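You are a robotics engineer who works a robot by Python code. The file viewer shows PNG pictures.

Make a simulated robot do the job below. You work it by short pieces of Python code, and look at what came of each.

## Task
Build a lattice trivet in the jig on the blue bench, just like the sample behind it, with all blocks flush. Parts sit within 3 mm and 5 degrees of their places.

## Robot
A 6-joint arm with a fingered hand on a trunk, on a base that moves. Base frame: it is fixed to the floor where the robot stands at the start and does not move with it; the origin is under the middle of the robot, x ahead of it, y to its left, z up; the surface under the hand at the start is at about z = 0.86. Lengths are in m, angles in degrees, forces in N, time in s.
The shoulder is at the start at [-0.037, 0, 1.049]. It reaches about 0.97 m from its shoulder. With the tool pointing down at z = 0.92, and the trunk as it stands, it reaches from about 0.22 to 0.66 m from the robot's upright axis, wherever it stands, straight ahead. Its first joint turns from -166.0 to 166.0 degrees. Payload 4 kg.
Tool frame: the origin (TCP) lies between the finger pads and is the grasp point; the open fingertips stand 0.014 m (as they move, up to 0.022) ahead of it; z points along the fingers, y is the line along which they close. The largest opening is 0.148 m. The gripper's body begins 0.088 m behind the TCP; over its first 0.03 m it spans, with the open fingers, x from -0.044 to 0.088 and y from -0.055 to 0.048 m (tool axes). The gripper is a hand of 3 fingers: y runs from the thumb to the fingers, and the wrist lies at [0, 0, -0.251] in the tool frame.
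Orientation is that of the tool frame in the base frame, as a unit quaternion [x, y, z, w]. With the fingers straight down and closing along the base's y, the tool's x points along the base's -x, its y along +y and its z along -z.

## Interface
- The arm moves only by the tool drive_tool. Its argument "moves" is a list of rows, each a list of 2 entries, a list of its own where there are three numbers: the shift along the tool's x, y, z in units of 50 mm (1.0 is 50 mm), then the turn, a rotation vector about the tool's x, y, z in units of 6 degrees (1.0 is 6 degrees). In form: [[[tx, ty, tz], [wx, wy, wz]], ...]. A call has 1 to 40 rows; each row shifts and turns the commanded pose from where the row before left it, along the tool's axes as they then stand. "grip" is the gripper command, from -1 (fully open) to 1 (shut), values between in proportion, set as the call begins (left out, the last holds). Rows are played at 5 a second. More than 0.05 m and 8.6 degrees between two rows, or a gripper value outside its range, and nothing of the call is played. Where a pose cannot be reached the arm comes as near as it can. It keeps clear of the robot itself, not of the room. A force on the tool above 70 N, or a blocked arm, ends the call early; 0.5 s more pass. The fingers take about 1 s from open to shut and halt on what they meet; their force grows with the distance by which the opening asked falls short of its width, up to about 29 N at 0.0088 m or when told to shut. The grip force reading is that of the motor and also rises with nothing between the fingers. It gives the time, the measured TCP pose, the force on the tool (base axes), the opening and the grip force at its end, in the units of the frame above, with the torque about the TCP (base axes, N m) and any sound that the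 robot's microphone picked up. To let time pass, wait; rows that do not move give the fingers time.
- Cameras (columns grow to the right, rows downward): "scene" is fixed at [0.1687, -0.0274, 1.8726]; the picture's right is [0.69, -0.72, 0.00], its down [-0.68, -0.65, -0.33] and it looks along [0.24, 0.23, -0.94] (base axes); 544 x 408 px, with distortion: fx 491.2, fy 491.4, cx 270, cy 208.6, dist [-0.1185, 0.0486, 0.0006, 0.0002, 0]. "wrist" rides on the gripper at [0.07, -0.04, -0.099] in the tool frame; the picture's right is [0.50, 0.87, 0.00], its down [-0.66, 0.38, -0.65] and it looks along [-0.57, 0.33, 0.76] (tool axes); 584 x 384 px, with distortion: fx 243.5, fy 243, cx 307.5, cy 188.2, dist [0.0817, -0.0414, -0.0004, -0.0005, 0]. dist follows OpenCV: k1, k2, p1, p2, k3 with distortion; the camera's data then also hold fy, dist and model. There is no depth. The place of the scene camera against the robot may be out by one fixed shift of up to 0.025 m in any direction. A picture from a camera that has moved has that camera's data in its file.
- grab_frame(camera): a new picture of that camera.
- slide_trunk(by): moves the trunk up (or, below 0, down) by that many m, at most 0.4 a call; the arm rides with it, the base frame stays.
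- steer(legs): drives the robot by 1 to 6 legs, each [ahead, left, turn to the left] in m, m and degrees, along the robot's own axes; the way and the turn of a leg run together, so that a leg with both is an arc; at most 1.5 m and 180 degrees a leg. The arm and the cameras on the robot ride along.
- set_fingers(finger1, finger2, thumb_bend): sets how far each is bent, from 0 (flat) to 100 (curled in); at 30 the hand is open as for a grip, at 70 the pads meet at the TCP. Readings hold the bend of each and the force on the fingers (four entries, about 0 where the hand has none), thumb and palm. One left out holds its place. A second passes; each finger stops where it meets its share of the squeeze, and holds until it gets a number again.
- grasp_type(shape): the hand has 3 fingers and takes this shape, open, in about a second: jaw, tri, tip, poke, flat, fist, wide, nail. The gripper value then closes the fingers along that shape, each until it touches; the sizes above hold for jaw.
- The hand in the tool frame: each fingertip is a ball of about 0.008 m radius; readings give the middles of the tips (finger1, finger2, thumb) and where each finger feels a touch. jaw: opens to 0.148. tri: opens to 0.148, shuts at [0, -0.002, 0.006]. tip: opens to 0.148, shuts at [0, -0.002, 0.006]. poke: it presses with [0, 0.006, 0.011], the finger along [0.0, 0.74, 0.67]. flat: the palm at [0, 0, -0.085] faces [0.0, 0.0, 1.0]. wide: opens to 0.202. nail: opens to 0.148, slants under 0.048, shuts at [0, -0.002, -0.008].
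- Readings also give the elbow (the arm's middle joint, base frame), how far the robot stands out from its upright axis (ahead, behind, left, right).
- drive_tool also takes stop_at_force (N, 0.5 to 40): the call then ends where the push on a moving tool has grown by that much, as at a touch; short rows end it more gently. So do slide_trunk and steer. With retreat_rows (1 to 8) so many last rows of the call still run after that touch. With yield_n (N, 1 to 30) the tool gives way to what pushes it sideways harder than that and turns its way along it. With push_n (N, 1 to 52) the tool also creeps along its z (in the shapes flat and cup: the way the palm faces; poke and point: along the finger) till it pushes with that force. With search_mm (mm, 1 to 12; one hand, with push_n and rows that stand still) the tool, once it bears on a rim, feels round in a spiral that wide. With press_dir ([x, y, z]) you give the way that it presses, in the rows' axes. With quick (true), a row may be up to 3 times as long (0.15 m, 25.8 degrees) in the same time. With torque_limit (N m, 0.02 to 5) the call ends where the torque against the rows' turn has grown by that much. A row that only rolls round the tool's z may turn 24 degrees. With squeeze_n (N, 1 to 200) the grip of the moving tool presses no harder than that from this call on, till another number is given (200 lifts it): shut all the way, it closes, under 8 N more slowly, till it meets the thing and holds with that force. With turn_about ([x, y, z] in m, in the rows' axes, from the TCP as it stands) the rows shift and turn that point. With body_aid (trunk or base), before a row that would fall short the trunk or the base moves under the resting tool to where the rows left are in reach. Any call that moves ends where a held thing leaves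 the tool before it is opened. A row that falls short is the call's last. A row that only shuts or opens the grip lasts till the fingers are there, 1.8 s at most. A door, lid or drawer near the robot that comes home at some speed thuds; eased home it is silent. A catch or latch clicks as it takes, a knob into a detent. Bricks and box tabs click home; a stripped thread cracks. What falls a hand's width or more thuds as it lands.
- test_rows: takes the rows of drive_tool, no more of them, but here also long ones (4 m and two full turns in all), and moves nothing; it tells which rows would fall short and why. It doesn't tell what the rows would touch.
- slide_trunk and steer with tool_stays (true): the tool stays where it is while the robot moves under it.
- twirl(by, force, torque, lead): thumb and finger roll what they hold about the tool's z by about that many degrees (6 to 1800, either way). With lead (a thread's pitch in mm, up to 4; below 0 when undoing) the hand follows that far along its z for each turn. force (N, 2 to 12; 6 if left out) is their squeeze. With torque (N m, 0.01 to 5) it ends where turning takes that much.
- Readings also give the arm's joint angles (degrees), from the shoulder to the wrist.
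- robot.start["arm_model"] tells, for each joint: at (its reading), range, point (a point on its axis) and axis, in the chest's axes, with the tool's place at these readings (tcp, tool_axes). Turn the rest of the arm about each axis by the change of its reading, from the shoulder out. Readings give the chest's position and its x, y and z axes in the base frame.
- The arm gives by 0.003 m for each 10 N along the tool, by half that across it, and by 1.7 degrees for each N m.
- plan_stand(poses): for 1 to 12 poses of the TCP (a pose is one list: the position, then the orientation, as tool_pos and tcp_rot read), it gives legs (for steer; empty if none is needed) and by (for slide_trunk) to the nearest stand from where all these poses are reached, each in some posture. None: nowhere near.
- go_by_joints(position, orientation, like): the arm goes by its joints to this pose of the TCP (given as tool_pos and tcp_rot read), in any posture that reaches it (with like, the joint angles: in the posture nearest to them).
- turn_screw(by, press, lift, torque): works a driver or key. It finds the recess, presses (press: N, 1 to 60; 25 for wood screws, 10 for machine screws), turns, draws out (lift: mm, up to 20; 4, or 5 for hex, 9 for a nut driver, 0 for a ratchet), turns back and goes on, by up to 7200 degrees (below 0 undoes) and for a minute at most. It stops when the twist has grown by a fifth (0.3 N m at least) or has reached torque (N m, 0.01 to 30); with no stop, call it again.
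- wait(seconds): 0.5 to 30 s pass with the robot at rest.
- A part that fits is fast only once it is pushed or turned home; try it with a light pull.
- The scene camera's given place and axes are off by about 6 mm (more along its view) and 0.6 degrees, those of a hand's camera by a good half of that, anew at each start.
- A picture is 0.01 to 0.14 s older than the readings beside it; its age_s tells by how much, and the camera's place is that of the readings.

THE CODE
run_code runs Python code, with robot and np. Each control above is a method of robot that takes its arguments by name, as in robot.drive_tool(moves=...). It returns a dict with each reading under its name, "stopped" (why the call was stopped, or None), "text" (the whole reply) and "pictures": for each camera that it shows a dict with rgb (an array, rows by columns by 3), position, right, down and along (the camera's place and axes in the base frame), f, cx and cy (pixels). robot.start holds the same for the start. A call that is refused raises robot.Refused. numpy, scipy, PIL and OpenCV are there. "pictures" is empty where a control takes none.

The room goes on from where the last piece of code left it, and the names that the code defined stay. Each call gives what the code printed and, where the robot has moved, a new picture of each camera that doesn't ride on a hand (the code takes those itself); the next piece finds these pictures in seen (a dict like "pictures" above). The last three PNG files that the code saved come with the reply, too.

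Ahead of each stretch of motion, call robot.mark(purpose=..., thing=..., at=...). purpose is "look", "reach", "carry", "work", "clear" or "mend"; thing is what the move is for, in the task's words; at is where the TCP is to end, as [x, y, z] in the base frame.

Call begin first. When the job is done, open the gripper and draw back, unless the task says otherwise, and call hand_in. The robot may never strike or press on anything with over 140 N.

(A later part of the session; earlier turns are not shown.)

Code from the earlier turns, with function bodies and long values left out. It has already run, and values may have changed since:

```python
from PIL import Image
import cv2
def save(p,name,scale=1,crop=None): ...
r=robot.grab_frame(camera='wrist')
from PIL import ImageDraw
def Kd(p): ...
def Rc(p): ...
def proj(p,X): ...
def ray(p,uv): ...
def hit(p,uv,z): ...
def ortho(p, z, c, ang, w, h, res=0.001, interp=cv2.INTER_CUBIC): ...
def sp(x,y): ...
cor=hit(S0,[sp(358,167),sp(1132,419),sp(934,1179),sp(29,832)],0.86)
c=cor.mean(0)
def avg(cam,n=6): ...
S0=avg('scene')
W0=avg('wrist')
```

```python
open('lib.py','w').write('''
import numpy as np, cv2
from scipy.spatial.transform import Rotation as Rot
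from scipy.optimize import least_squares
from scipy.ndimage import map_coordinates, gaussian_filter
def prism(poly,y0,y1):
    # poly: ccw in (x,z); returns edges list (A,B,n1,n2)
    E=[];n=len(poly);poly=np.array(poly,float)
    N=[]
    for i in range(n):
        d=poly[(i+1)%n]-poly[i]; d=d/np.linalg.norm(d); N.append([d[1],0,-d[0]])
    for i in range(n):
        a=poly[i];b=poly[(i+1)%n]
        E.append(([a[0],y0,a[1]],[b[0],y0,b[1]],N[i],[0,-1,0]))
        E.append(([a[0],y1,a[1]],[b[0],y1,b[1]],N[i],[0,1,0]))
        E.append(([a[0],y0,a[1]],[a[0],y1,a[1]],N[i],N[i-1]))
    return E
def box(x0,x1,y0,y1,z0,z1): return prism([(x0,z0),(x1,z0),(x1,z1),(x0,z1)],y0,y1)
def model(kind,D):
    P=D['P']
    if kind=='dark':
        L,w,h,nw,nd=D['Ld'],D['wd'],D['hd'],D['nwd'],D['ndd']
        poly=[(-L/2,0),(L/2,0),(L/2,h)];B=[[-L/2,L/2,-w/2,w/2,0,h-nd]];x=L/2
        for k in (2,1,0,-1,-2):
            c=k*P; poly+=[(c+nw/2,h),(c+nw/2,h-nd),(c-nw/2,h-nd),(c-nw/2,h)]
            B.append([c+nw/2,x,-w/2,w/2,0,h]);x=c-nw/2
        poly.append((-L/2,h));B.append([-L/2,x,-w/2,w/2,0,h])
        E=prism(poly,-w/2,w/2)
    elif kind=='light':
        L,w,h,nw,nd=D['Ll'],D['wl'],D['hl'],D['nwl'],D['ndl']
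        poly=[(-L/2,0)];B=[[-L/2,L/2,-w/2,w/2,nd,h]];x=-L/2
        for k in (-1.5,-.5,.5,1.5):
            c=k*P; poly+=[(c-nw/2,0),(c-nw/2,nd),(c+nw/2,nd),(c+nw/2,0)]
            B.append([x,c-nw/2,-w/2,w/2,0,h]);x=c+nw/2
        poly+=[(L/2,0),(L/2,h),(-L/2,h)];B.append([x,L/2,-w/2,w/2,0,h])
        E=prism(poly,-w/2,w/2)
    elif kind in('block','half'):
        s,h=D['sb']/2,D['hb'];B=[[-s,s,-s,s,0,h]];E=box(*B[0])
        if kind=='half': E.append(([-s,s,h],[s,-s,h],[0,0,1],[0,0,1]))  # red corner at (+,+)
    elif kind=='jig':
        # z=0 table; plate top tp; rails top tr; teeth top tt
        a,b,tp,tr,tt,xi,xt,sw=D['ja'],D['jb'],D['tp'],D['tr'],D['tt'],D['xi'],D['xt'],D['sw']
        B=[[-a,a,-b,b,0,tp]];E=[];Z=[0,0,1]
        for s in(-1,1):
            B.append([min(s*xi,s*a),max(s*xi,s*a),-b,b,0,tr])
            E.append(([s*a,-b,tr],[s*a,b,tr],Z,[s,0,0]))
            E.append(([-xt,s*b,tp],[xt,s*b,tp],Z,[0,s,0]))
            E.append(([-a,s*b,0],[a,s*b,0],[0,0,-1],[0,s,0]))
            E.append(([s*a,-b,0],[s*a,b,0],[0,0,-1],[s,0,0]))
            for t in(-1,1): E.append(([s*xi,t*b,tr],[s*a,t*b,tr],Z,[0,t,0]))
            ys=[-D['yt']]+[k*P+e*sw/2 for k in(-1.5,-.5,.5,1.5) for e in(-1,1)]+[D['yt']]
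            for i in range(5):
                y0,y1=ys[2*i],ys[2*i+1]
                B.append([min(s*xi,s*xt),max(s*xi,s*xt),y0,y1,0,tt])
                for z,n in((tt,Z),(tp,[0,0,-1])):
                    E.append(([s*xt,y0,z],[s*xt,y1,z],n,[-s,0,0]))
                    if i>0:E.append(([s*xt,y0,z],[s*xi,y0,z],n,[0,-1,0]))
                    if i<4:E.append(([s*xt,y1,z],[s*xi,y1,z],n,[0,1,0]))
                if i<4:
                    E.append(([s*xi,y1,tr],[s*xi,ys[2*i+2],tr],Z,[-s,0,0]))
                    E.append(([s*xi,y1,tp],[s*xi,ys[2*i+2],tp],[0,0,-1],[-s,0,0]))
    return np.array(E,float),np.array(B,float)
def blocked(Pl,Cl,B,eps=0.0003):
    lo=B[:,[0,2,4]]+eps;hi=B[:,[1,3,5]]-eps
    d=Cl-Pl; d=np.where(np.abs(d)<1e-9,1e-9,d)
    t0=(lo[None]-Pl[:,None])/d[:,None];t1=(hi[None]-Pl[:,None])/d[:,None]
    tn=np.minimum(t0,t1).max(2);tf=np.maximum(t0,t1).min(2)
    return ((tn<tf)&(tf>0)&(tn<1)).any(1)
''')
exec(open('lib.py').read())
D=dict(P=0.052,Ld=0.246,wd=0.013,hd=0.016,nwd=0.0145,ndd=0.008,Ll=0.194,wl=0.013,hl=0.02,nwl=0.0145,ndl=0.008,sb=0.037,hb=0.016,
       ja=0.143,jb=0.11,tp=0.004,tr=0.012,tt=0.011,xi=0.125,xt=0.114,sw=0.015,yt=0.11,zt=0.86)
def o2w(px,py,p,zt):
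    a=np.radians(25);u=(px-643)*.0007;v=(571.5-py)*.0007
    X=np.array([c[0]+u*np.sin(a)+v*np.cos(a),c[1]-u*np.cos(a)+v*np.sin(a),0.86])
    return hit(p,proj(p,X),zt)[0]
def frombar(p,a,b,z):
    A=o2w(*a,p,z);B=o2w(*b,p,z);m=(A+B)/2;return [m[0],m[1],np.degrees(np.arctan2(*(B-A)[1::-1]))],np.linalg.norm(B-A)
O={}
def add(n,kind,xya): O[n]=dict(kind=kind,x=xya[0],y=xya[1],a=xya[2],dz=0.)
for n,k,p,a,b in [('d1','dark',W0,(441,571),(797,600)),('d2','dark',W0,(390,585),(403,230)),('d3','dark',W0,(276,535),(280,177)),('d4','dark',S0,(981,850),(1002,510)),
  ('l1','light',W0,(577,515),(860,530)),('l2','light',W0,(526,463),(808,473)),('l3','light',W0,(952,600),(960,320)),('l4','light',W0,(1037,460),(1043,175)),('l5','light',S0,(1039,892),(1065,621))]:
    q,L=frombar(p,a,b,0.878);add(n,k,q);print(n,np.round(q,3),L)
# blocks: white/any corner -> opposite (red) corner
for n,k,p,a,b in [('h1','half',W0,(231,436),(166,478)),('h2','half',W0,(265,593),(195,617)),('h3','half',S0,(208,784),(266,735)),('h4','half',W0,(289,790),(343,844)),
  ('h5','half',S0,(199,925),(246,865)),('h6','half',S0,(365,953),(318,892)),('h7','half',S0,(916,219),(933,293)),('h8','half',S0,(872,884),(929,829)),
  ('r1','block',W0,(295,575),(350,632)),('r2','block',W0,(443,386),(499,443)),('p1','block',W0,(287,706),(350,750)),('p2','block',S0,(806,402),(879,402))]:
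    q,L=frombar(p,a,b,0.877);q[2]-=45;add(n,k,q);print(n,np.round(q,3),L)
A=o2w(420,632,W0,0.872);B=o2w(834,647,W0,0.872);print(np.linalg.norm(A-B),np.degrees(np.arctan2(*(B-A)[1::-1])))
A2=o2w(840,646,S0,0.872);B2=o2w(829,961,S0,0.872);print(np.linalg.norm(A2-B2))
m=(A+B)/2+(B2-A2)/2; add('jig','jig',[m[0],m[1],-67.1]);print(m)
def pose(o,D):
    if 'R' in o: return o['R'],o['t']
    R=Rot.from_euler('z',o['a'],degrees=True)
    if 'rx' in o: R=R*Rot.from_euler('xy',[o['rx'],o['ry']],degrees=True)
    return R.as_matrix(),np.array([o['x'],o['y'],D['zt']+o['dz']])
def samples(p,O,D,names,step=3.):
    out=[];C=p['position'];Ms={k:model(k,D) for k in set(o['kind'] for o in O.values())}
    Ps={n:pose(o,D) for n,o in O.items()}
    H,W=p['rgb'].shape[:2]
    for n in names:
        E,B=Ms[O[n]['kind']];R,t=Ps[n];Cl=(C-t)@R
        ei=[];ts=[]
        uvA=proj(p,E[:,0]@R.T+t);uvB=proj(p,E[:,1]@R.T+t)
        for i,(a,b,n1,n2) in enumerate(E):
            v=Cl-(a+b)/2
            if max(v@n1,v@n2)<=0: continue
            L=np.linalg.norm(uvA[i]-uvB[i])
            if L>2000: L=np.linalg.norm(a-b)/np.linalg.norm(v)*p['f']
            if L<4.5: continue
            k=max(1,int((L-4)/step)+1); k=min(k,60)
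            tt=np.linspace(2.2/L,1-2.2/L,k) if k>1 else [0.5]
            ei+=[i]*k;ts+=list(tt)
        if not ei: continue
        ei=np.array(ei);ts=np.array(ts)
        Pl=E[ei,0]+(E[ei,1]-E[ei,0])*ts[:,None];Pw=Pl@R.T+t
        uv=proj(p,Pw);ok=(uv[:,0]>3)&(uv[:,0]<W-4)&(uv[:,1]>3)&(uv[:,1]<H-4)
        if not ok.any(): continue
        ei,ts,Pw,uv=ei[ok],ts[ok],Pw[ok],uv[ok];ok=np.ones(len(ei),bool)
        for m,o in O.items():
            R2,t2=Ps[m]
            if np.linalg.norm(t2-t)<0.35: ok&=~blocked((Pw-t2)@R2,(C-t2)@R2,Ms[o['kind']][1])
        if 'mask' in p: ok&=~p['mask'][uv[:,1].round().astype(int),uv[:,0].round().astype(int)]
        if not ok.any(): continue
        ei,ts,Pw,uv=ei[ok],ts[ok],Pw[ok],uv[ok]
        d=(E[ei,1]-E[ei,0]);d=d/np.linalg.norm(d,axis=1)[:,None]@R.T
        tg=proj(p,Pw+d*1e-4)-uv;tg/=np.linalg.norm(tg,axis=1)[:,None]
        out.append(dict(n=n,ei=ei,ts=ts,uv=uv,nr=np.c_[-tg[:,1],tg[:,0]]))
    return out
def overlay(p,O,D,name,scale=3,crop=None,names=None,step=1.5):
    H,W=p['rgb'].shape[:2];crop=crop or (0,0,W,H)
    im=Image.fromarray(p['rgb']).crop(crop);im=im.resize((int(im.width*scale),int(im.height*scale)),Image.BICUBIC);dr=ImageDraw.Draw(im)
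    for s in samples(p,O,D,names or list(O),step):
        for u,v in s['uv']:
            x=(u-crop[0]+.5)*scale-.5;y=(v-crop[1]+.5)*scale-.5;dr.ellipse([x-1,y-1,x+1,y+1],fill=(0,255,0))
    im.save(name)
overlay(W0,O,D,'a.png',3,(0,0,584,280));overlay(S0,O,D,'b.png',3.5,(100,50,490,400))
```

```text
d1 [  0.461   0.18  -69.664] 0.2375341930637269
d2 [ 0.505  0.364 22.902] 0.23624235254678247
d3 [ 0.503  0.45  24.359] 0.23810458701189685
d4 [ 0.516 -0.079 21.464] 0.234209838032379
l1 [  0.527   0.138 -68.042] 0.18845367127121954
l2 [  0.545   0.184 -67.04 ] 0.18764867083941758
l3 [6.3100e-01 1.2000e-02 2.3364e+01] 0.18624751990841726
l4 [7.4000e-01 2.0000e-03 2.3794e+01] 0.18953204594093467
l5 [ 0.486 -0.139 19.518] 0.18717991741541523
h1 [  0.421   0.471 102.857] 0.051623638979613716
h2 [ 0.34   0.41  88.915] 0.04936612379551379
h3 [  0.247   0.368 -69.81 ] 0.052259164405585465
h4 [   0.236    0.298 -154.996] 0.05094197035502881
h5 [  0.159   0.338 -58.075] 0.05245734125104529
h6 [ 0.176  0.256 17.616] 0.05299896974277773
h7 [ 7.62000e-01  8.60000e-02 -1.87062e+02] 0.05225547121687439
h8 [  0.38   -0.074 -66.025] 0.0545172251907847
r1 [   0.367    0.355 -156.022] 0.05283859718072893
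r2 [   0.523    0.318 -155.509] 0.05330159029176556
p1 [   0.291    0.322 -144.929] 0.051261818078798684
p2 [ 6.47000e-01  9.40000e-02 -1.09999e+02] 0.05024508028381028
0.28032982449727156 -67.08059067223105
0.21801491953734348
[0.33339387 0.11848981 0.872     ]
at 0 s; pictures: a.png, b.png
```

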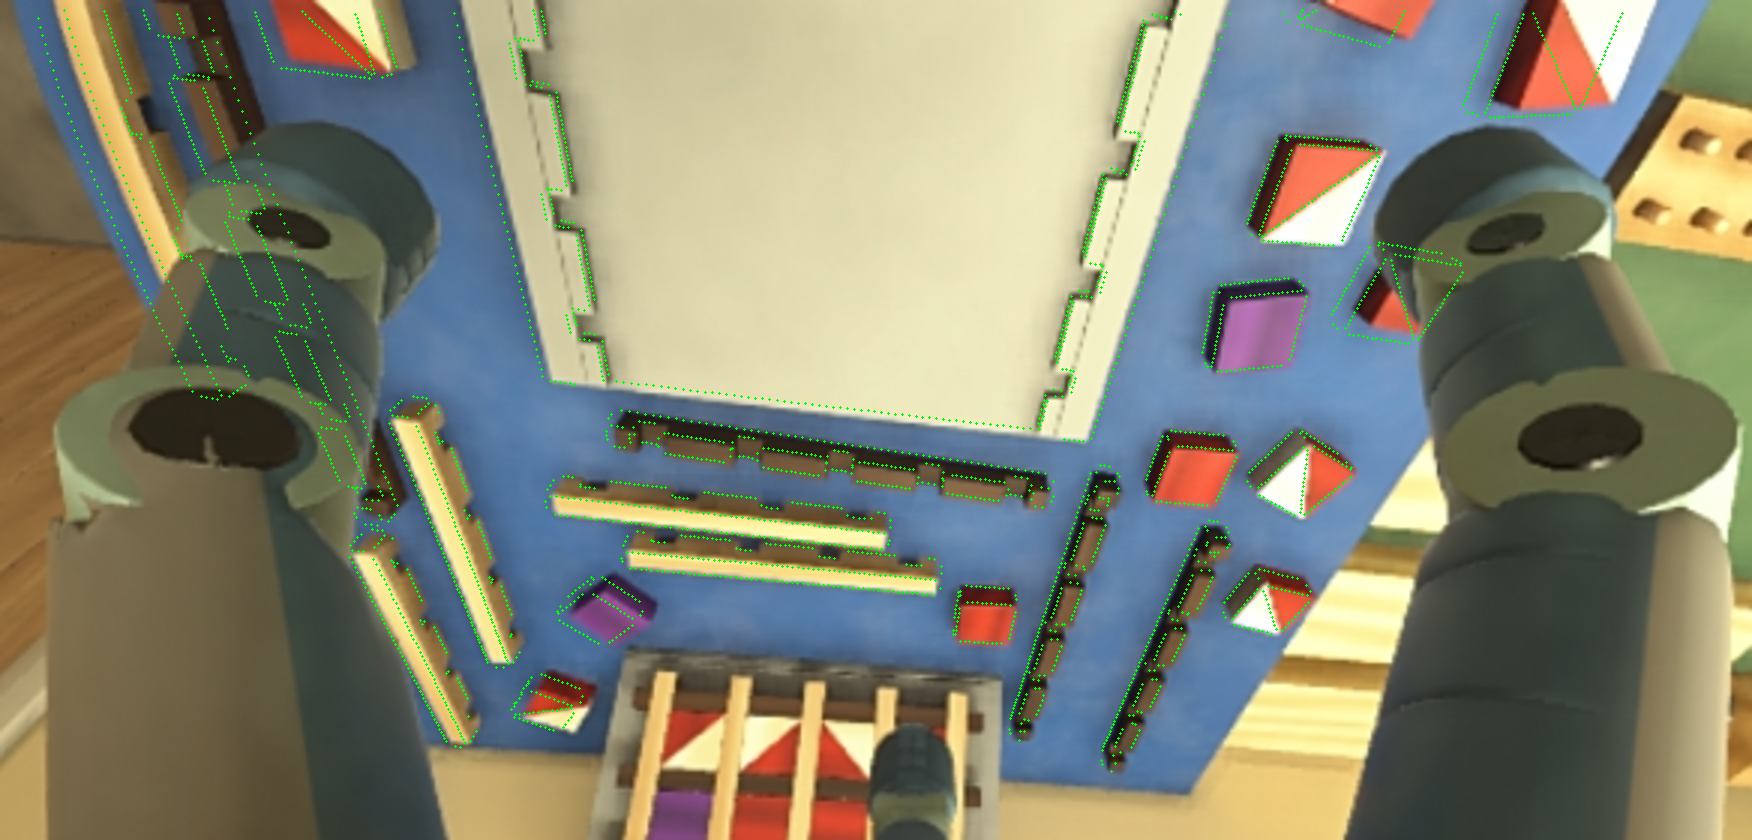

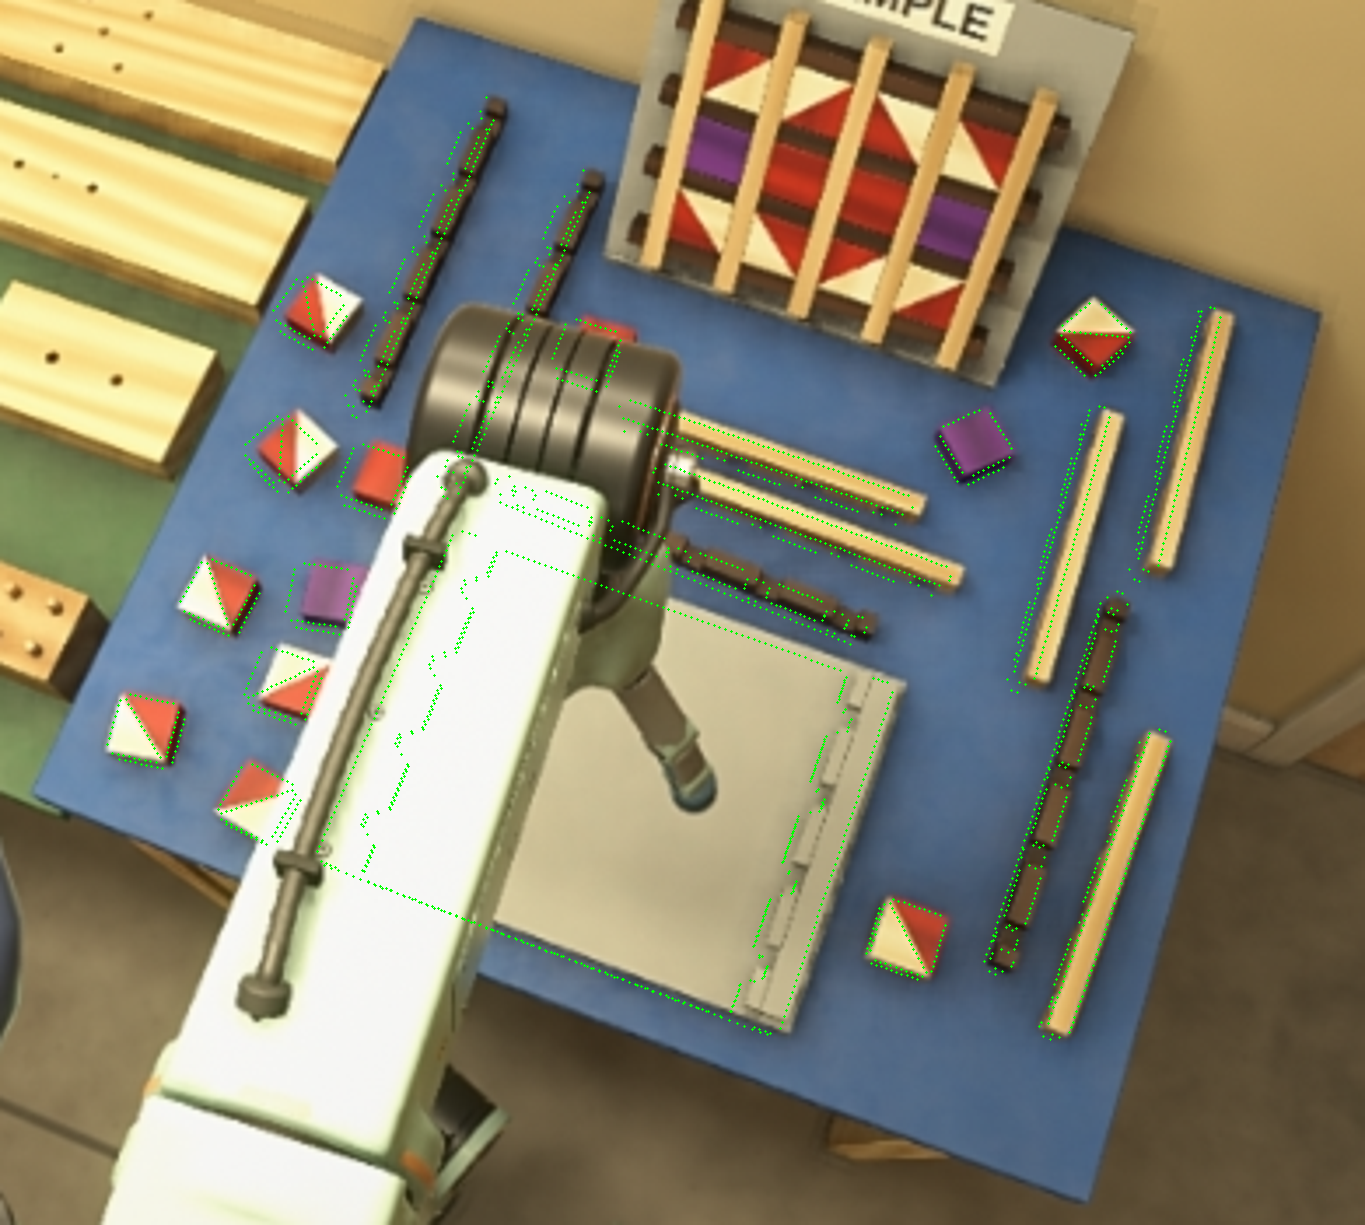

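```python
open('lib2.py','w').write('''
def cam(v):
    # corrected camera of a view
    p=dict(v['raw']);d=CAL[v['cam']]+v['d'];R=Rc(v['raw'])
    R2=Rot.from_rotvec(d[3:]).as_matrix()@R
    p['position']=v['raw']['position']+d[:3]@R;p['right'],p['down'],p['along']=R2
    if v.get('mask') is not None: p['mask']=v['mask']
    return p
def mkview(p,camname,names,mask=None):
    return dict(raw=p,cam=camname,names=list(names),d=np.zeros(6),mask=mask,img=gaussian_filter(p['rgb'].astype(float),(0.5,0.5,0)))
def findedges(v,s,rad,thr=6.):
    o=np.arange(-rad-1,rad+1.01,0.25);tg=np.c_[s['nr'][:,1],-s['nr'][:,0]]
    prof=0
    for k in(-0.8,0,0.8):
        pts=s['uv'][:,None,:]+o[None,:,None]*s['nr'][:,None,:]+k*tg[:,None,:]
        prof=prof+np.stack([map_coordinates(v['img'][...,c],[pts[...,1],pts[...,0]],order=1,mode='nearest') for c in range(3)],-1)/3
    g=np.linalg.norm(prof[:,4:]-prof[:,:-4],axis=2);oo=o[2:-2]
    pk=(g[:,1:-1]>=g[:,:-2])&(g[:,1:-1]>g[:,2:])&(g[:,1:-1]>thr)
    sc=np.where(pk,np.sqrt(g[:,1:-1])*np.exp(-0.5*(oo[1:-1]/(0.6*rad))**2),0)
    i=sc.argmax(1)+1;ok=sc.max(1)>0;r=np.arange(len(i))
    a,b,c_=g[r,i-1],g[r,i],g[r,i+1]
    off=oo[i]+0.25*0.5*(a-c_)/np.minimum(a-2*b+c_,-1e-6)
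    return ok,s['uv']+off[:,None]*s['nr'],np.clip(b/25.,0.3,1)
def getp(k,views):
    if k[0]=='D':return D[k[1]]
    if k[0]=='O':return O[k[1]].get(k[2],0.)
    if k[0]=='C':return CAL[k[1]][k[2]]
    if k[0]=='V':return views[k[1]]['d'][k[2]]
def setp(k,x,views):
    if k[0]=='D':D[k[1]]=x
    if k[0]=='O':O[k[1]][k[2]]=x
    if k[0]=='C':CAL[k[1]][k[2]]=x
    if k[0]=='V':views[k[1]]['d'][k[2]]=x
def fit(views,pars,rads=(3,2,1.5,1.5),only=None,step=3.,verbose=True,sig=0.35):
    # pars: list of (key,prior_mean or None,prior_sd)
    keys=[q[0] for q in pars];x=np.array([getp(k,views) for k in keys],float)
    mu=np.array([x[i] if q[1] is None else q[1] for i,q in enumerate(pars)]);sd=np.array([q[2] for q in pars])
    hs=np.array([1e-3 if(k[0]=='O' and k[2] in('a','rx','ry')) else 1e-6 for k in keys])
    for rad in rads:
        obs=[]
        for vi,v in enumerate(views):
            p=cam(v);Ov={n:O[n] for n in v['names']}
            for s in samples(p,Ov,D,[n for n in v['names'] if (only is None or n in only) and n not in v.get('skip',())],step):
                ok,tgt,w=findedges(v,s,rad)
                if ok.any(): obs.append((vi,s['n'],s['ei'][ok],s['ts'][ok],tgt[ok],s['nr'][ok],w[ok]))
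        def resid(idx):
            Ms={};cs={};out=[]
            for j in idx:
                vi,n,ei,ts,tgt,nr,w=obs[j];k=O[n]['kind']
                if k not in Ms:Ms[k]=model(k,D)[0]
                if vi not in cs:cs[vi]=cam(views[vi])
                E=Ms[k];R,t=pose(O[n],D)
                Pw=(E[ei,0]+(E[ei,1]-E[ei,0])*ts[:,None])@R.T+t
                out.append(((proj(cs[vi],Pw)-tgt)*nr).sum(1))
            return out
        st=np.cumsum([0]+[len(o[2]) for o in obs]);w0=np.concatenate([o[6] for o in obs]);al=range(len(obs))
        J=np.zeros((st[-1],len(x)));r0=resid(al)
        for i,k in enumerate(keys):
            idx=[j for j,o in enumerate(obs) if k[0]=='D' or(k[0]=='O' and o[1]==k[1])or(k[0]=='C' and views[o[0]]['cam']==k[1])or(k[0]=='V' and o[0]==k[1])]
            setp(k,x[i]+hs[i],views)
            for j,r in zip(idx,resid(idx)):J[st[j]:st[j+1],i]=(r-r0[j])/hs[i]
            setp(k,x[i],views)
        r0=np.concatenate(r0);dx=np.zeros(len(x))
        for it in range(8):
            r=r0+J@dx;w=w0/(1+(r/(0.25*rad if it else rad))**2)/sig**2/3
            A=J.T@(J*w[:,None])+np.diag(1/sd**2)
            dx=np.linalg.solve(A,-J.T@(w*r0)-(x-mu)/sd**2)
        x=x+dx
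        for k,xx in zip(keys,x):setp(k,xx,views)
    r=r0+J@dx;sds=np.sqrt(np.diag(np.linalg.inv(A)))
    if verbose:print('n',len(r),'med|r|',round(np.median(abs(r)),3),'inl',round(np.mean(abs(r)<0.6),2))
    return dict(zip(keys,sds))
def pO(names,s=0.01,sa=5): return [(('O',n,k),None,sa if k=='a' else s) for n in names for k in 'xya']
def pD(ks,s=0.003): return [(('D',k),None,s) for k in ks]
def pC(c,st,sr): return [(('C',c,i),0.,st if i<3 else np.radians(sr)) for i in range(6)]
def pV(vi,st=0.0003,sr=0.05): return [(('V',vi,i),0.,st if i<3 else np.radians(sr)) for i in range(6)]
def polymask(shape,polys,sc=1):
    m=np.zeros(shape[:2],np.uint8)
    for q in polys: cv2.fillPoly(m,[np.round(np.array(q)/sc).astype(np.int32)],1)
    return m>0
''')
exec(open('lib2.py').read())
CAL=dict(scene=np.zeros(6),wrist=np.zeros(6))
mW=polymask(W0['rgb'].shape,[[(140,160),(200,105),(280,90),(345,125),(375,190),(330,270),(320,450),(300,480),(370,640),(420,960),(0,960),(30,330),(100,300)],
 [(1135,180),(1170,115),(1250,95),(1320,120),(1360,180),(1460,340),(1460,960),(1060,960),(1160,500),(1190,390),(1160,280)],[(715,620),(760,595),(805,620),(815,960),(700,960)]],2.5)
mS=polymask(S0['rgb'].shape,[[(215,170),(225,135),(245,133),(298,150),(303,185),(293,240),(308,275),(298,286),(272,252),(262,255),(235,345),(245,408),(120,408),(175,280),(205,205)]])
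names=list(O)
vS0=mkview(S0,'scene',names,mS);vW0=mkview(W0,'wrist',names,mW)
D.update(P=0.0505,Ld=0.238,Ll=0.188,sb=0.036,ja=0.14,jb=0.108,yt=0.108,xi=0.121,xt=0.110,hd=0.018,hb=0.018,hl=0.022)
sh=np.array([-0.003,0.008,0])
for n in ['d4','l5','h3','h5','h6','h7','h8','p2']: O[n]['x']+=sh[0];O[n]['y']+=sh[1]
CAL['scene'][:3]=Rc(S0)@sh
wn=['d1','d2','d3','l1','l2','l3','l4','h1','h2','h4','r1','r2','p1','jig','p2','h7']
dk=['P','Ld','wd','hd','nwd','ndd','Ll','wl','hl','nwl','ndl','sb','hb','ja','jb','tp','tr','tt','xi','xt','sw']
fit([vW0],pO(wn),rads=(4,3,2),only=wn)
fit([vS0],pC('scene',0.02,0.6),rads=(4,3,2),only=wn)
fit([vS0],pO([n for n in names if n not in wn]),rads=(4,3,2))
sd=fit([vW0,vS0],pO(names)+pD(dk)+pC('scene',0.015,0.6),rads=(3,2,2,1.5,1.5))
print({k:(round(D[k]*1e3,1),round(sd[('D',k)]*1e3,1)) for k in dk});print(CAL)
overlay(cam(vW0),O,D,'a.png',3,(0,0,584,280));overlay(cam(vS0),O,D,'b.png',3.5,(100,50,490,400))
```

```text
n 1380 med|r| 0.244 inl 0.78
n 789 med|r| 0.259 inl 0.74
n 1094 med|r| 0.229 inl 0.78
n 2686 med|r| 0.149 inl 0.94
{'P': (np.float64(50.0), np.float64(0.1)), 'Ld': (np.float64(236.5), np.float64(0.6)), 'wd': (np.float64(12.9), np.float64(0.1)), 'hd': (np.float64(19.1), np.float64(0.2)), 'nwd': (np.float64(14.1), np.float64(0.3)), 'ndd': (np.float64(9.9), np.float64(0.3)), 'Ll': (np.float64(187.1), np.float64(0.6)), 'wl': (np.float64(13.5), np.float64(0.1)), 'hl': (np.float64(19.1), np.float64(0.2)), 'nwl': (np.float64(15.2), np.float64(2.0)), 'ndl': (np.float64(3.0), np.float64(0.5)), 'sb': (np.float64(36.4), np.float64(0.1)), 'hb': (np.float64(19.1), np.float64(0.2)), 'ja': (np.float64(137.5), np.float64(0.3)), 'jb': (np.float64(110.3), np.float64(0.2)), 'tp': (np.float64(9.0), np.float64(0.6)), 'tr': (np.float64(18.0), np.float64(0.7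)), 'tt': (np.float64(9.5), np.float64(0.7)), 'xi': (np.float64(120.3), np.float64(0.2)), 'xt': (np.float64(110.9), np.float64(0.2)), 'sw': (np.float64(13.2), np.float64(0.4))}
{'scene': array([-0.01119715, -0.00528559,  0.00107264,  0.00657761, -0.00082514,
        0.00210033]), 'wrist': array([0., 0., 0., 0., 0., 0.])}
at 0 s; pictures: a.png, b.png
```

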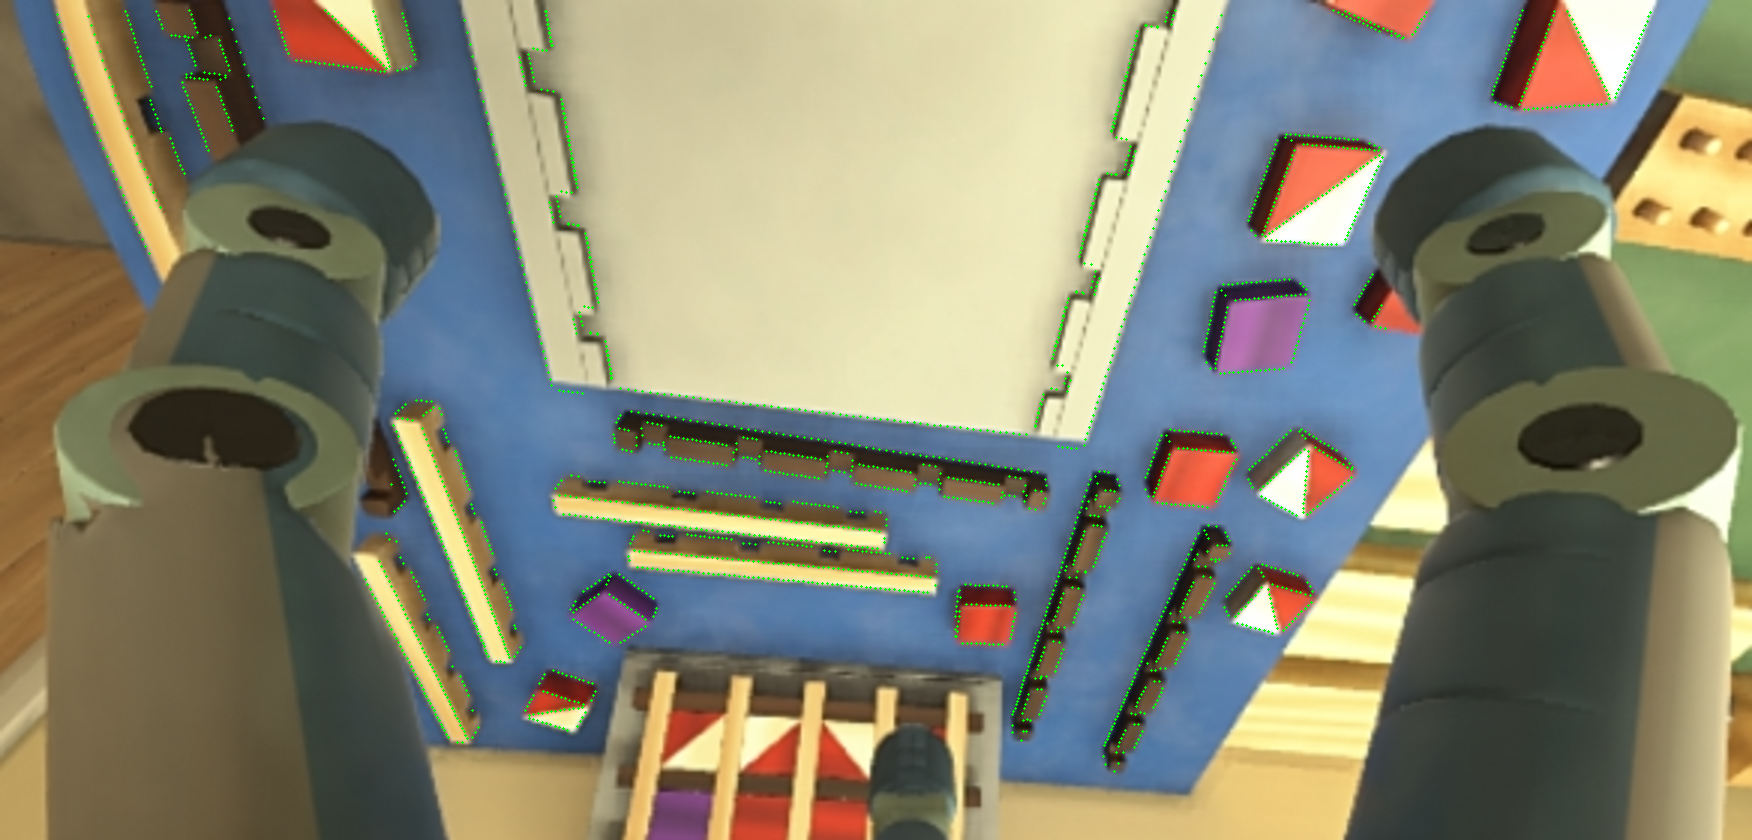

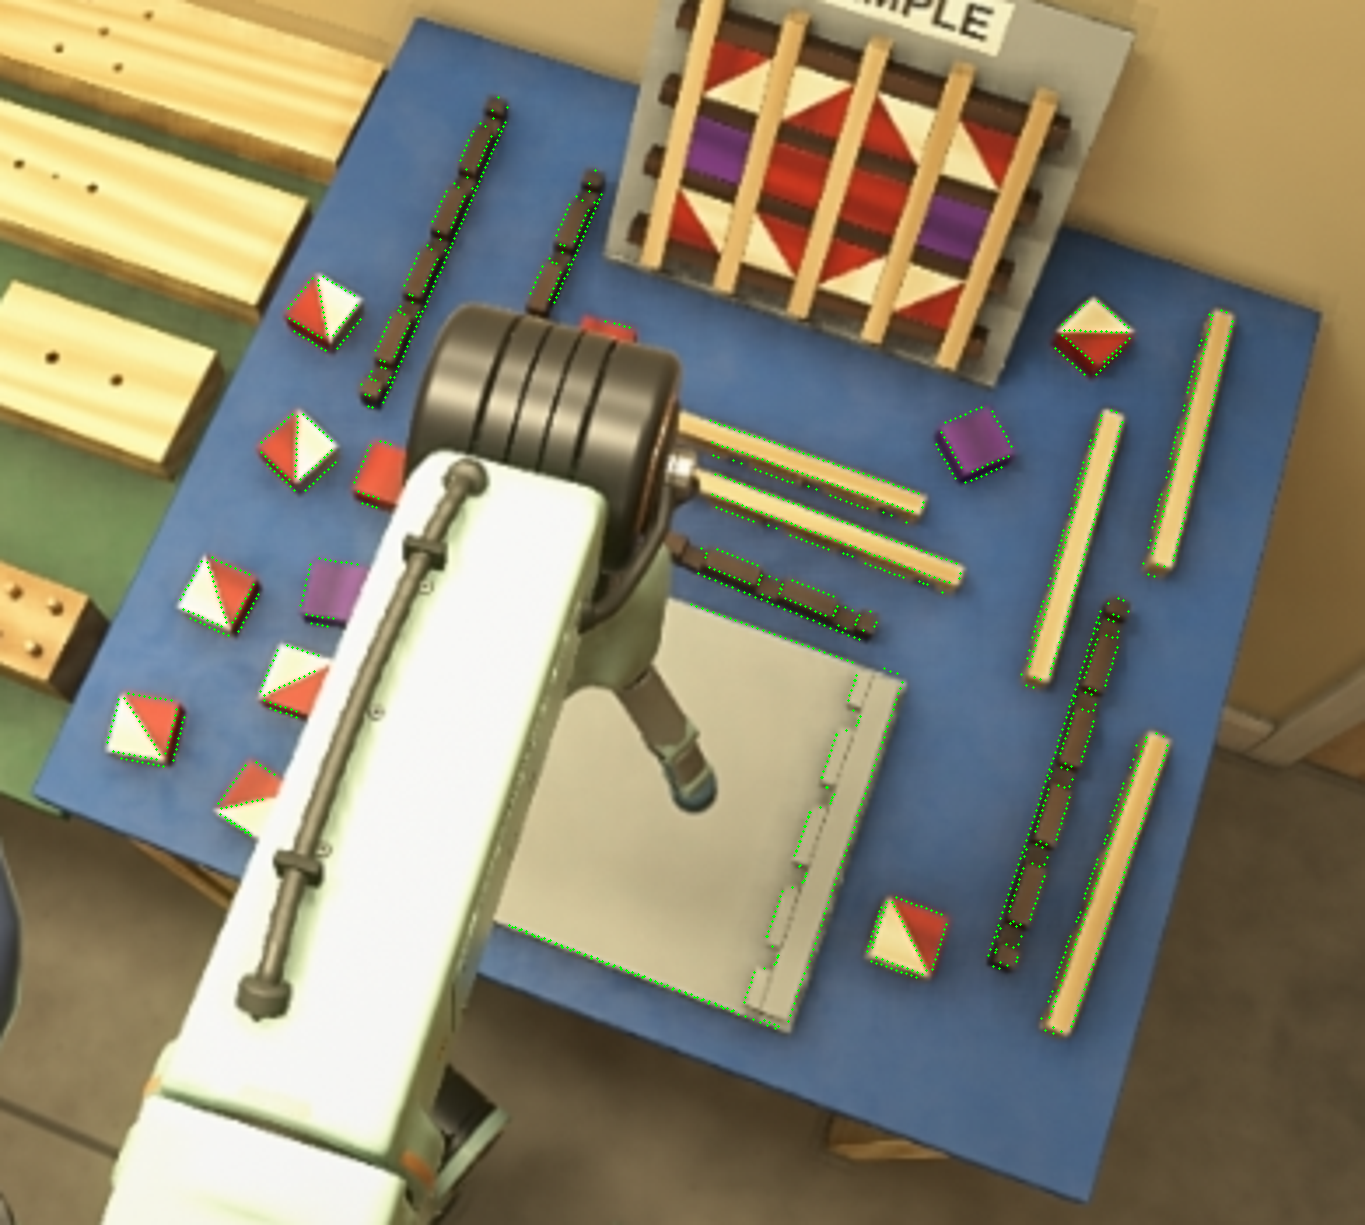

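```python
def J2W(u,v,z=0.):
    j=O['jig'];a=np.radians(j['a']);return np.array([j['x']+u*np.cos(a)-v*np.sin(a),j['y']+u*np.sin(a)+v*np.cos(a),D['zt']+z])
def W2J(X):
    j=O['jig'];a=np.radians(j['a']);X=np.array(X,float);dx,dy=X[...,0]-j['x'],X[...,1]-j['y']
    return np.stack([dx*np.cos(a)+dy*np.sin(a),-dx*np.sin(a)+dy*np.cos(a),X[...,2]-D['zt']],-1)
def wrap(a,m=360): return (a+m/2)%m-m/2
for n,o in O.items(): print(n,np.round([o['x'],o['y']],4),round(o['a'],2),'r',round(np.hypot(o['x'],o['y']),3),'uv',np.round(W2J([o['x'],o['y'],0])[:2]*1e3,1),'rel',round(wrap(o['a']-O['jig']['a']),1))
def tri(ps,uvs):
    A=np.zeros((3,3));b=np.zeros(3)
    for p,uv in zip(ps,uvs):
        d=ray(p,uv)[0];M=np.eye(3)-np.outer(d,d);A+=M;b+=M@p['position']
    return np.linalg.solve(A,b)
cS,cW=cam(vS0),cam(vW0)
f8=lambda x,y:[265+(x+.5)/8-.5,10+(y+.5)/8-.5]; f25=lambda x,y:[(x+.5)/2.5-.5,(y+.5)/2.5-.5]
for nm,a,b in[('TR',(1274,400),(449,894)),('BR',(955,1203),(523,545)),('BL',(62,905),(834,567)),('l5 top',(1068,548),(509,822)),('l5 bot',(843,1160),(554,561)),('l3 top',(690,432),(652,828))]:
    print(nm,np.round(W2J(tri([cS,cW],[f8(*a),f25(*b)]))*1e3))
print(np.round(W2J(hit(cS,[sp(358,167),sp(1132,419),sp(934,1179),sp(29,832)],0.86))*1e3))
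R0=Rot.from_quat([0,1,0,0])
def RT(psi): return Rot.from_euler('z',psi,degrees=True)*R0
def P7(p,psi): return list(map(float,p))+list(map(float,RT(psi).as_quat()))
z=0.88
ps=[P7([O[n]['x'],O[n]['y'],z],s) for n,s in[('d1',-67),('d2',23),('d3',23),('d4',23),('l4',23),('l5',23),('h7',0),('h5',23),('h6',23),('h1',23)]]+[P7(J2W(0,-.075,.02),-67),P7(J2W(0,-.075,.08),-67)]
print(robot.plan_stand(poses=ps))
for q in ps: print(np.round(q[:3],3),robot.plan_stand(poses=[q])['text'])
```

```text
d1 [0.4604 0.1801] -69.84 r 0.494 uv [ -6.8 140.1] rel -2.7
d2 [0.5045 0.3647] 22.87 r 0.623 uv [-159.7  252.6] rel 90.0
d3 [0.5019 0.4502] 24.2 r 0.674 uv [-239.5  283.4] rel 91.3
d4 [ 0.5081 -0.074 ] 21.59 r 0.513 uv [245.8  85.2] rel 88.7
l1 [0.526  0.1385] -68.19 r 0.544 uv [ 57.1 184.3] rel -1.1
l2 [0.544  0.1842] -66.97 r 0.574 uv [ 21.9 218.7] rel 0.1
l3 [0.629 0.013] 23.41 r 0.629 uv [212.8 230.4] rel 90.5
l4 [0.7386 0.0029] 24.02 r 0.739 uv [264.7 327.4] rel 91.1
l5 [ 0.4793 -0.132 ] 19.85 r 0.497 uv [288.1  36. ] rel 86.9
h1 [0.4173 0.4683] 100.32 r 0.627 uv [-289.   212.4] rel 167.4
h2 [0.3388 0.4085] 89.89 r 0.531 uv [-264.4  116.9] rel 157.0
h3 [0.2393 0.3736] -70.52 r 0.444 uv [-271.1   11.6] rel -3.4
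h4 [0.2354 0.2976] -154.72 r 0.379 uv [-202.6  -21.5] rel -87.6
h5 [0.1512 0.3439] -56.17 r 0.376 uv [-277.9  -81. ] rel 10.9
h6 [0.1687 0.2611] 12.03 r 0.311 uv [-194.9  -97.1] rel 79.1
h7 [0.7521 0.0937] -183.19 r 0.758 uv [186.3 375.1] rel -116.1
h8 [ 0.3733 -0.0672] -66.85 r 0.379 uv [187.1 -36.4] rel 0.3
r1 [0.3666 0.3532] -156.06 r 0.509 uv [-202.8  121. ] rel -89.0
r2 [0.5214 0.3171] -152.83 r 0.61 uv [-109.3  249.6] rel -85.7
p1 [0.2903 0.3222] -145.91 r 0.434 uv [-203.9   38.6] rel -78.8
p2 [0.6384 0.102 ] -112.56 r 0.647 uv [134.4 273.7] rel -45.5
jig [0.334  0.1194] -67.1 r 0.355 uv [0. 0.] rel 0.0
TR [134. 446. 220.]
BR [135. 322.   5.]
BL [-134.  319.    6.]
l5 top [ 99. 410. 186.]
l5 bot [101. 309.  31.]
l3 top [ -0. 407. 188.]
[[-326.  454.   -0.]
 [ 330.  456.   -0.]
 [ 332. -140.   -0.]
 [-328. -142.   -0.]]
{'stopped': None, 'text': 'legs: None\nby: None', 'legs': None, 'by': None, 'pictures': {}}
[0.46 0.18 0.88] legs: []
by: 0.0
[0.505 0.365 0.88 ] legs: [[0.075, 0.0, 0.0]]
by: 0.1
[0.502 0.45  0.88 ] legs: [[0.225, 0.075, 0.0], [0.0, 0.0, 15.0]]
by: -0.1
[ 0.508 -0.074  0.88 ] legs: []
by: 0.0
[0.739 0.003 0.88 ] legs: [[0.225, 0.075, 0.0], [0.0, 0.0, 15.0]]
by: -0.1
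[ 0.479 -0.132  0.88 ] legs: []
by: 0.0
[0.752 0.094 0.88 ] legs: [[0.225, 0.075, 0.0], [0.0, 0.0, 15.0]]
by: -0.1
[0.151 0.344 0.88 ] legs: []
by: 0.0
[0.169 0.261 0.88 ] legs: []
by: 0.0
[0.417 0.468 0.88 ] legs: [[0.0, 0.075, 0.0]]
by: 0.1
[0.265 0.09  0.88 ] legs: []
by: 0.0
[0.265 0.09  0.94 ] legs: []
by: 0.0
at 0 s; pictures: scene
```

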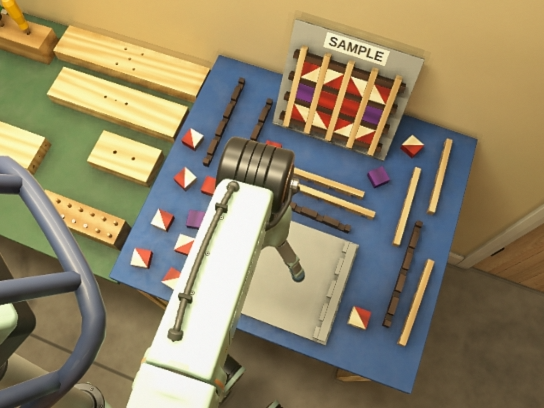

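```python
ST=dict(r=robot.start)
def cur():
    r=ST['r'];return np.array(r['tool_pos']),Rot.from_quat(r['tcp_rot'])
def row(p0,Ra,p1,Rb):
    return [list(map(float,Ra.inv().apply(np.array(p1)-p0)/0.05)),list(map(float,np.degrees((Ra.inv()*Rb).as_rotvec())/6))]
p0,Ra=cur()
for n,s in[('d2',23),('h1',10),('p2',-22),('d3',23),('l4',23),('h7',0)]:
    for z in (0.88,):
        print(n,robot.test_rows(moves=[row(p0,Ra,[O[n]['x'],O[n]['y'],z],RT(s))])['text'])
for r_ in (0.26,0.22,0.2,0.18,0.15):
    print(r_,robot.test_rows(moves=[row(p0,Ra,[r_*np.cos(.35),r_*np.sin(.35),0.88],RT(-60))])['text'])
far=[P7([O[n]['x'],O[n]['y'],z],s) for n,s in[('d3',23),('l4',23),('h7',0)]]
for v in(0.075,0.025,-0.025,-0.075):
    print(v,robot.plan_stand(poses=far+[P7(J2W(0,v,.02),-67)])['text'])
```

```text
d2 every row is in reach
fingertips at the last pose, as now bent (base frame): [[0.423, 0.374, 0.874], [0.554, 0.43, 0.874], [0.536, 0.289, 0.874]]
h1 every row is in reach
fingertips at the last pose, as now bent (base frame): [[0.34, 0.496, 0.874], [0.48, 0.521, 0.874], [0.431, 0.387, 0.874]]
p2 every row is in reach
fingertips at the last pose, as now bent (base frame): [[0.588, 0.166, 0.874], [0.719, 0.113, 0.874], [0.607, 0.026, 0.874]]
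d3 every row is in reach
fingertips at the last pose, as now bent (base frame): [[0.42, 0.46, 0.874], [0.551, 0.515, 0.874], [0.534, 0.374, 0.874]]
l4 would fall short: row 1 (row 1: the arm is stretched; short by 0.074 m and 3.0 degrees; no clear posture reaches the last pose from here; it does with the base 0.2 m ahead and 0.0 to the left; it does with the tool turned by [12.0, -28.0, 0.0] degrees about the base axes; with body_aid the robot looks for a place from which the rows are in reach)
fingertips at the last pose, as now bent (base frame): [[0.657, 0.013, 0.874], [0.788, 0.068, 0.874], [0.77, -0.073, 0.874]]
h7 would fall short: row 1 (row 1: the arm is stretched; short by 0.095 m and 0.0 degrees; no clear posture reaches the last pose from here; it does with the base 0.2 m ahead and 0.0 to the left; it does with the tool turned by [0.0, -30.0, 0.0] degrees about the base axes; with body_aid the robot looks for a place from which the rows are in reach)
fingertips at the last pose, as now bent (base frame): [[0.681, 0.134, 0.874], [0.823, 0.134, 0.874], [0.752, 0.011, 0.874]]
0.26 every row is in reach
fingertips at the last pose, as now bent (base frame): [[0.244, 0.171, 0.874], [0.315, 0.048, 0.874], [0.173, 0.048, 0.874]]
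0.22 would fall short: row 1 (row 1: joint 3 at its end (1 is at the shoulder); short by 0.017 m and 3.0 degrees; the last pose is in reach with the trunk moved by -0.05 m; with body_aid the robot looks for a place from which the rows are in reach)
fingertips at the last pose, as now bent (base frame): [[0.206, 0.157, 0.874], [0.277, 0.034, 0.874], [0.135, 0.034, 0.874]]
0.2 would fall short: row 1 (row 1: joint 3 at its end (1 is at the shoulder); short by 0.039 m and 8.0 degrees; the last pose is in reach with the trunk moved by -0.1 m; with body_aid the robot looks for a place from which the rows are in reach)
fingertips at the last pose, as now bent (base frame): [[0.188, 0.15, 0.874], [0.259, 0.027, 0.874], [0.117, 0.027, 0.874]]
0.18 would fall short: row 1 (row 1: joint 3 at its end (1 is at the shoulder); short by 0.058 m and 12.0 degrees; the last pose is in reach with the trunk moved by -0.15 m; with body_aid the robot looks for a place from which the rows are in reach)
fingertips at the last pose, as now bent (base frame): [[0.169, 0.143, 0.874], [0.24, 0.02, 0.874], [0.098, 0.02, 0.874]]
0.15 would fall short: row 1 (row 1: joint 3 at its end (1 is at the shoulder); short by 0.085 m and 17.0 degrees; the last pose is in reach with the trunk moved by -0.15 m; with body_aid the robot looks for a place from which the rows are in reach)
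fingertips at the last pose, as now bent (base frame): [[0.141, 0.133, 0.874], [0.212, 0.01, 0.874], [0.07, 0.01, 0.874]]
0.075 legs: [[0.225, 0.075, 0.0], [0.0, 0.0, 15.0]]
by: -0.1
0.025 legs: None
by: None
-0.025 legs: None
by: None
-0.075 legs: None
by: None
at 0 s; pictures: scene
```

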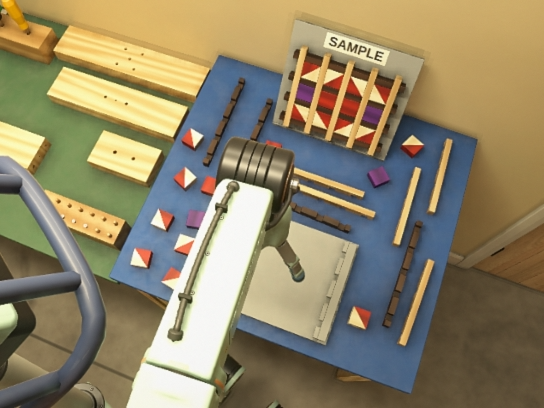

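```python
open('lib3.py','w').write('''
from scipy.spatial.transform import Slerp
from scipy.interpolate import PchipInterpolator
def psi_of(R):
    y=R.apply([0,1,0]);return np.degrees(np.arctan2(y[1],y[0]))-90
def tilt_of(R):
    z=R.apply([0,0,1]);return np.degrees(z[:2])
def show(r):
    R=Rot.from_quat(r['tcp_rot']);p=np.array(r['tool_pos'])
    print('t',r['clock'],'stop',r['stopped'],'p',p,'uvz',np.round(W2J(p)*1e3,1),'psi',round(wrap(psi_of(R)),2),'tilt',np.round(tilt_of(R),2),'F',r['wrist_force'],'M',r['moment'],'w',r['gripper_width'],'ff',r['finger_force'])
    if 'cp' in ST: print('   err mm',np.round((p-ST['cp'])*1e3,2),'deg',np.round(np.degrees((R*ST['cR'].inv()).as_rotvec()),2),'j',r['joint angles'],'tips',np.round(np.array(r['fingertips'])*1e3,1).tolist(),'fF',r['finger forces'])
def plan(wps,vmax=0.04,wmax=7.5,n=None,ease=True,start=None):
    # wps: list of (pos,psi) after the commanded pose; smooth curve, eased ends
    p0,ps0=start or (ST['cp'],ST['cpsi'])
    Q=np.array([list(p0)+[ps0]]+[list(p)+[s] for p,s in wps],float)
    seg=np.maximum(np.linalg.norm(np.diff(Q[:,:3],axis=0),axis=1)/vmax,abs(np.diff(Q[:,3]))/wmax)+1e-6
    s=np.r_[0,np.cumsum(seg)];f=PchipInterpolator(s,Q,axis=0)
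    ss=np.linspace(0,s[-1],400);q=f(ss)
    ds=np.maximum(np.linalg.norm(np.diff(q[:,:3],axis=0),axis=1)/vmax,abs(np.diff(q[:,3]))/wmax)+1e-9;cs=np.r_[0,np.cumsum(ds)]
    T=cs[-1]
    if n is None: n=max(1,int(np.ceil(T+(2 if ease and T>0.3 else 0))))
    w=np.ones(n)
    if ease and n>=5: w[0]=w[-1]=0.3;w[1]=w[-2]=0.7
    elif ease and n>=3: w[0]=w[-1]=0.5
    t=np.cumsum(w)/w.sum()*T
    return [(q_[:3],q_[3]) for q_ in f(np.interp(t,cs,ss))]
def rows_of(pts):
    p,R=ST['cp'],ST['cR'];out=[]
    for q in pts:
        R2=RT(q[1]) if np.isscalar(q[1]) else q[1]
        out.append(row(p,R,q[0],R2));p,R=np.array(q[0],float),R2
    return out,p,R
def play(pts,hold=0,quiet=False,**kw):
    rows,p,R=rows_of(pts);rows+=[[[0,0,0],[0,0,0]]]*hold
    r=robot.drive_tool(moves=rows,**kw);ST['r']=r;ST['cp'],ST['cR']=p,R
    if pts: ST['cpsi']=pts[-1][1] if np.isscalar(pts[-1][1]) else ST['cpsi']+wrap(psi_of(R)-ST['cpsi'])
    if not quiet or r['stopped']: show(r)
    if r['stopped']: print(r['text'])
    return r
def go(wps,hold=0,vmax=0.04,wmax=7.5,n=None,**kw): return play(plan(wps,vmax,wmax,n),hold,**kw)
def sync():
    ST['cp'],ST['cR']=cur();ST['cpsi']+=wrap(psi_of(ST['cR'])-ST['cpsi'])
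def gval(w): return float(1-2*w/0.148)
def snap(camn='wrist',n=8):
    rs=[robot.grab_frame(camera=camn) for _ in range(n)];ps=[r['pictures'][camn] for r in rs]
    p=dict(ps[-1]);p['rgb']=np.mean([q['rgb'] for q in ps[min(1,n-1):]],axis=0).round().astype(np.uint8);p['rd']={k:v for k,v in ST['r'].items() if k!='pictures'};return p
''')
exec(open('lib3.py').read())
ST.update(cp=np.array(robot.start['tool_pos']),cR=R0,cpsi=0.)
W0['rd']={k:v for k,v in robot.start.items() if k!='pictures'}
def bargrip(n,psi,ox,oy=0.0048):
    # TCP so that bar-centre lies at tool (ox,-oy)
    o=O[n];return np.array([o['x'],o['y'],0])-RT(psi).apply([ox,-oy,0])
g=bargrip('d1',O['d1']['a'],-0.025);print(g,W2J(g))
robot.mark(purpose='reach',thing='dark bar',at=[float(g[0]),float(g[1]),0.877])
r=go([([0.375,0.17,1.02],-35)],grip=gval(0.042))
print(r['text'])
W1=snap();save(W1,'a.png',2.5)
```

```text
[0.45629611 0.20524877 0.        ] [-0.03155206  0.14606583 -0.86      ]
t 1.9 stop None p [0.3729 0.1687 1.0181] uvz [-30.3  55.  158.1] psi -35.17 tilt [-0.07  0.14] F [0.0, -0.7, -0.4] M [0.0, 0.0, 0.0] w 0.0467 ff 3.0
   err mm [-2.1 -1.3 -1.9] deg [ 0.14  0.07 -0.17] j [-24.8, 3.8, 0.0, 105.8, -4.9, 61.1, -28.1] tips [[24.7, 13.9, 6.0], [-25.7, 14.4, 6.5], [0.1, -32.6, 5.4]] fF [0.0, 0.1, 0.1, 0.0, 0.0, 0.1]
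clock: 1.9
tool_pos: [0.3729, 0.1687, 1.0181]
tcp_rot: [0.302, 0.953, 0.001, -0.001]
wrist_force: [0.0, -0.7, -0.4]
moment: [0.0, 0.0, 0.0]
gripper_width: 0.0467
finger_force: 3.0
shape: jaw
bend: [59.0, 59.0, 56.0]
finger forces: [0.0, 0.1, 0.1, 0.0, 0.0, 0.1]
fingertips: [[0.0247, 0.0139, 0.006], [-0.0257, 0.0144, 0.0065], [0.0001, -0.0326, 0.0054]]
joint angles: [-24.8, 3.8, 0.0, 105.8, -4.9, 61.1, -28.1]
elbow: [0.0829, 0.0264, 1.4026]
joints allow a turn about the tool's z of: [200.0, -140.0]
trunk travel left (down, up): [-0.2, 0.117]
robot x, y, heading: [0.0004, 0.0035, -0.1]
stands out: [0.442, 0.309, 0.344, 0.26]
chest position: [-0.0661, 0.0009, 1.0533]
chest axes: [[0.9839, 0.0, -0.1788], [0.0, 1.0, 0.0], [0.1788, 0.0, 0.9839]]
at 2 s; pictures: scene, a.png
```

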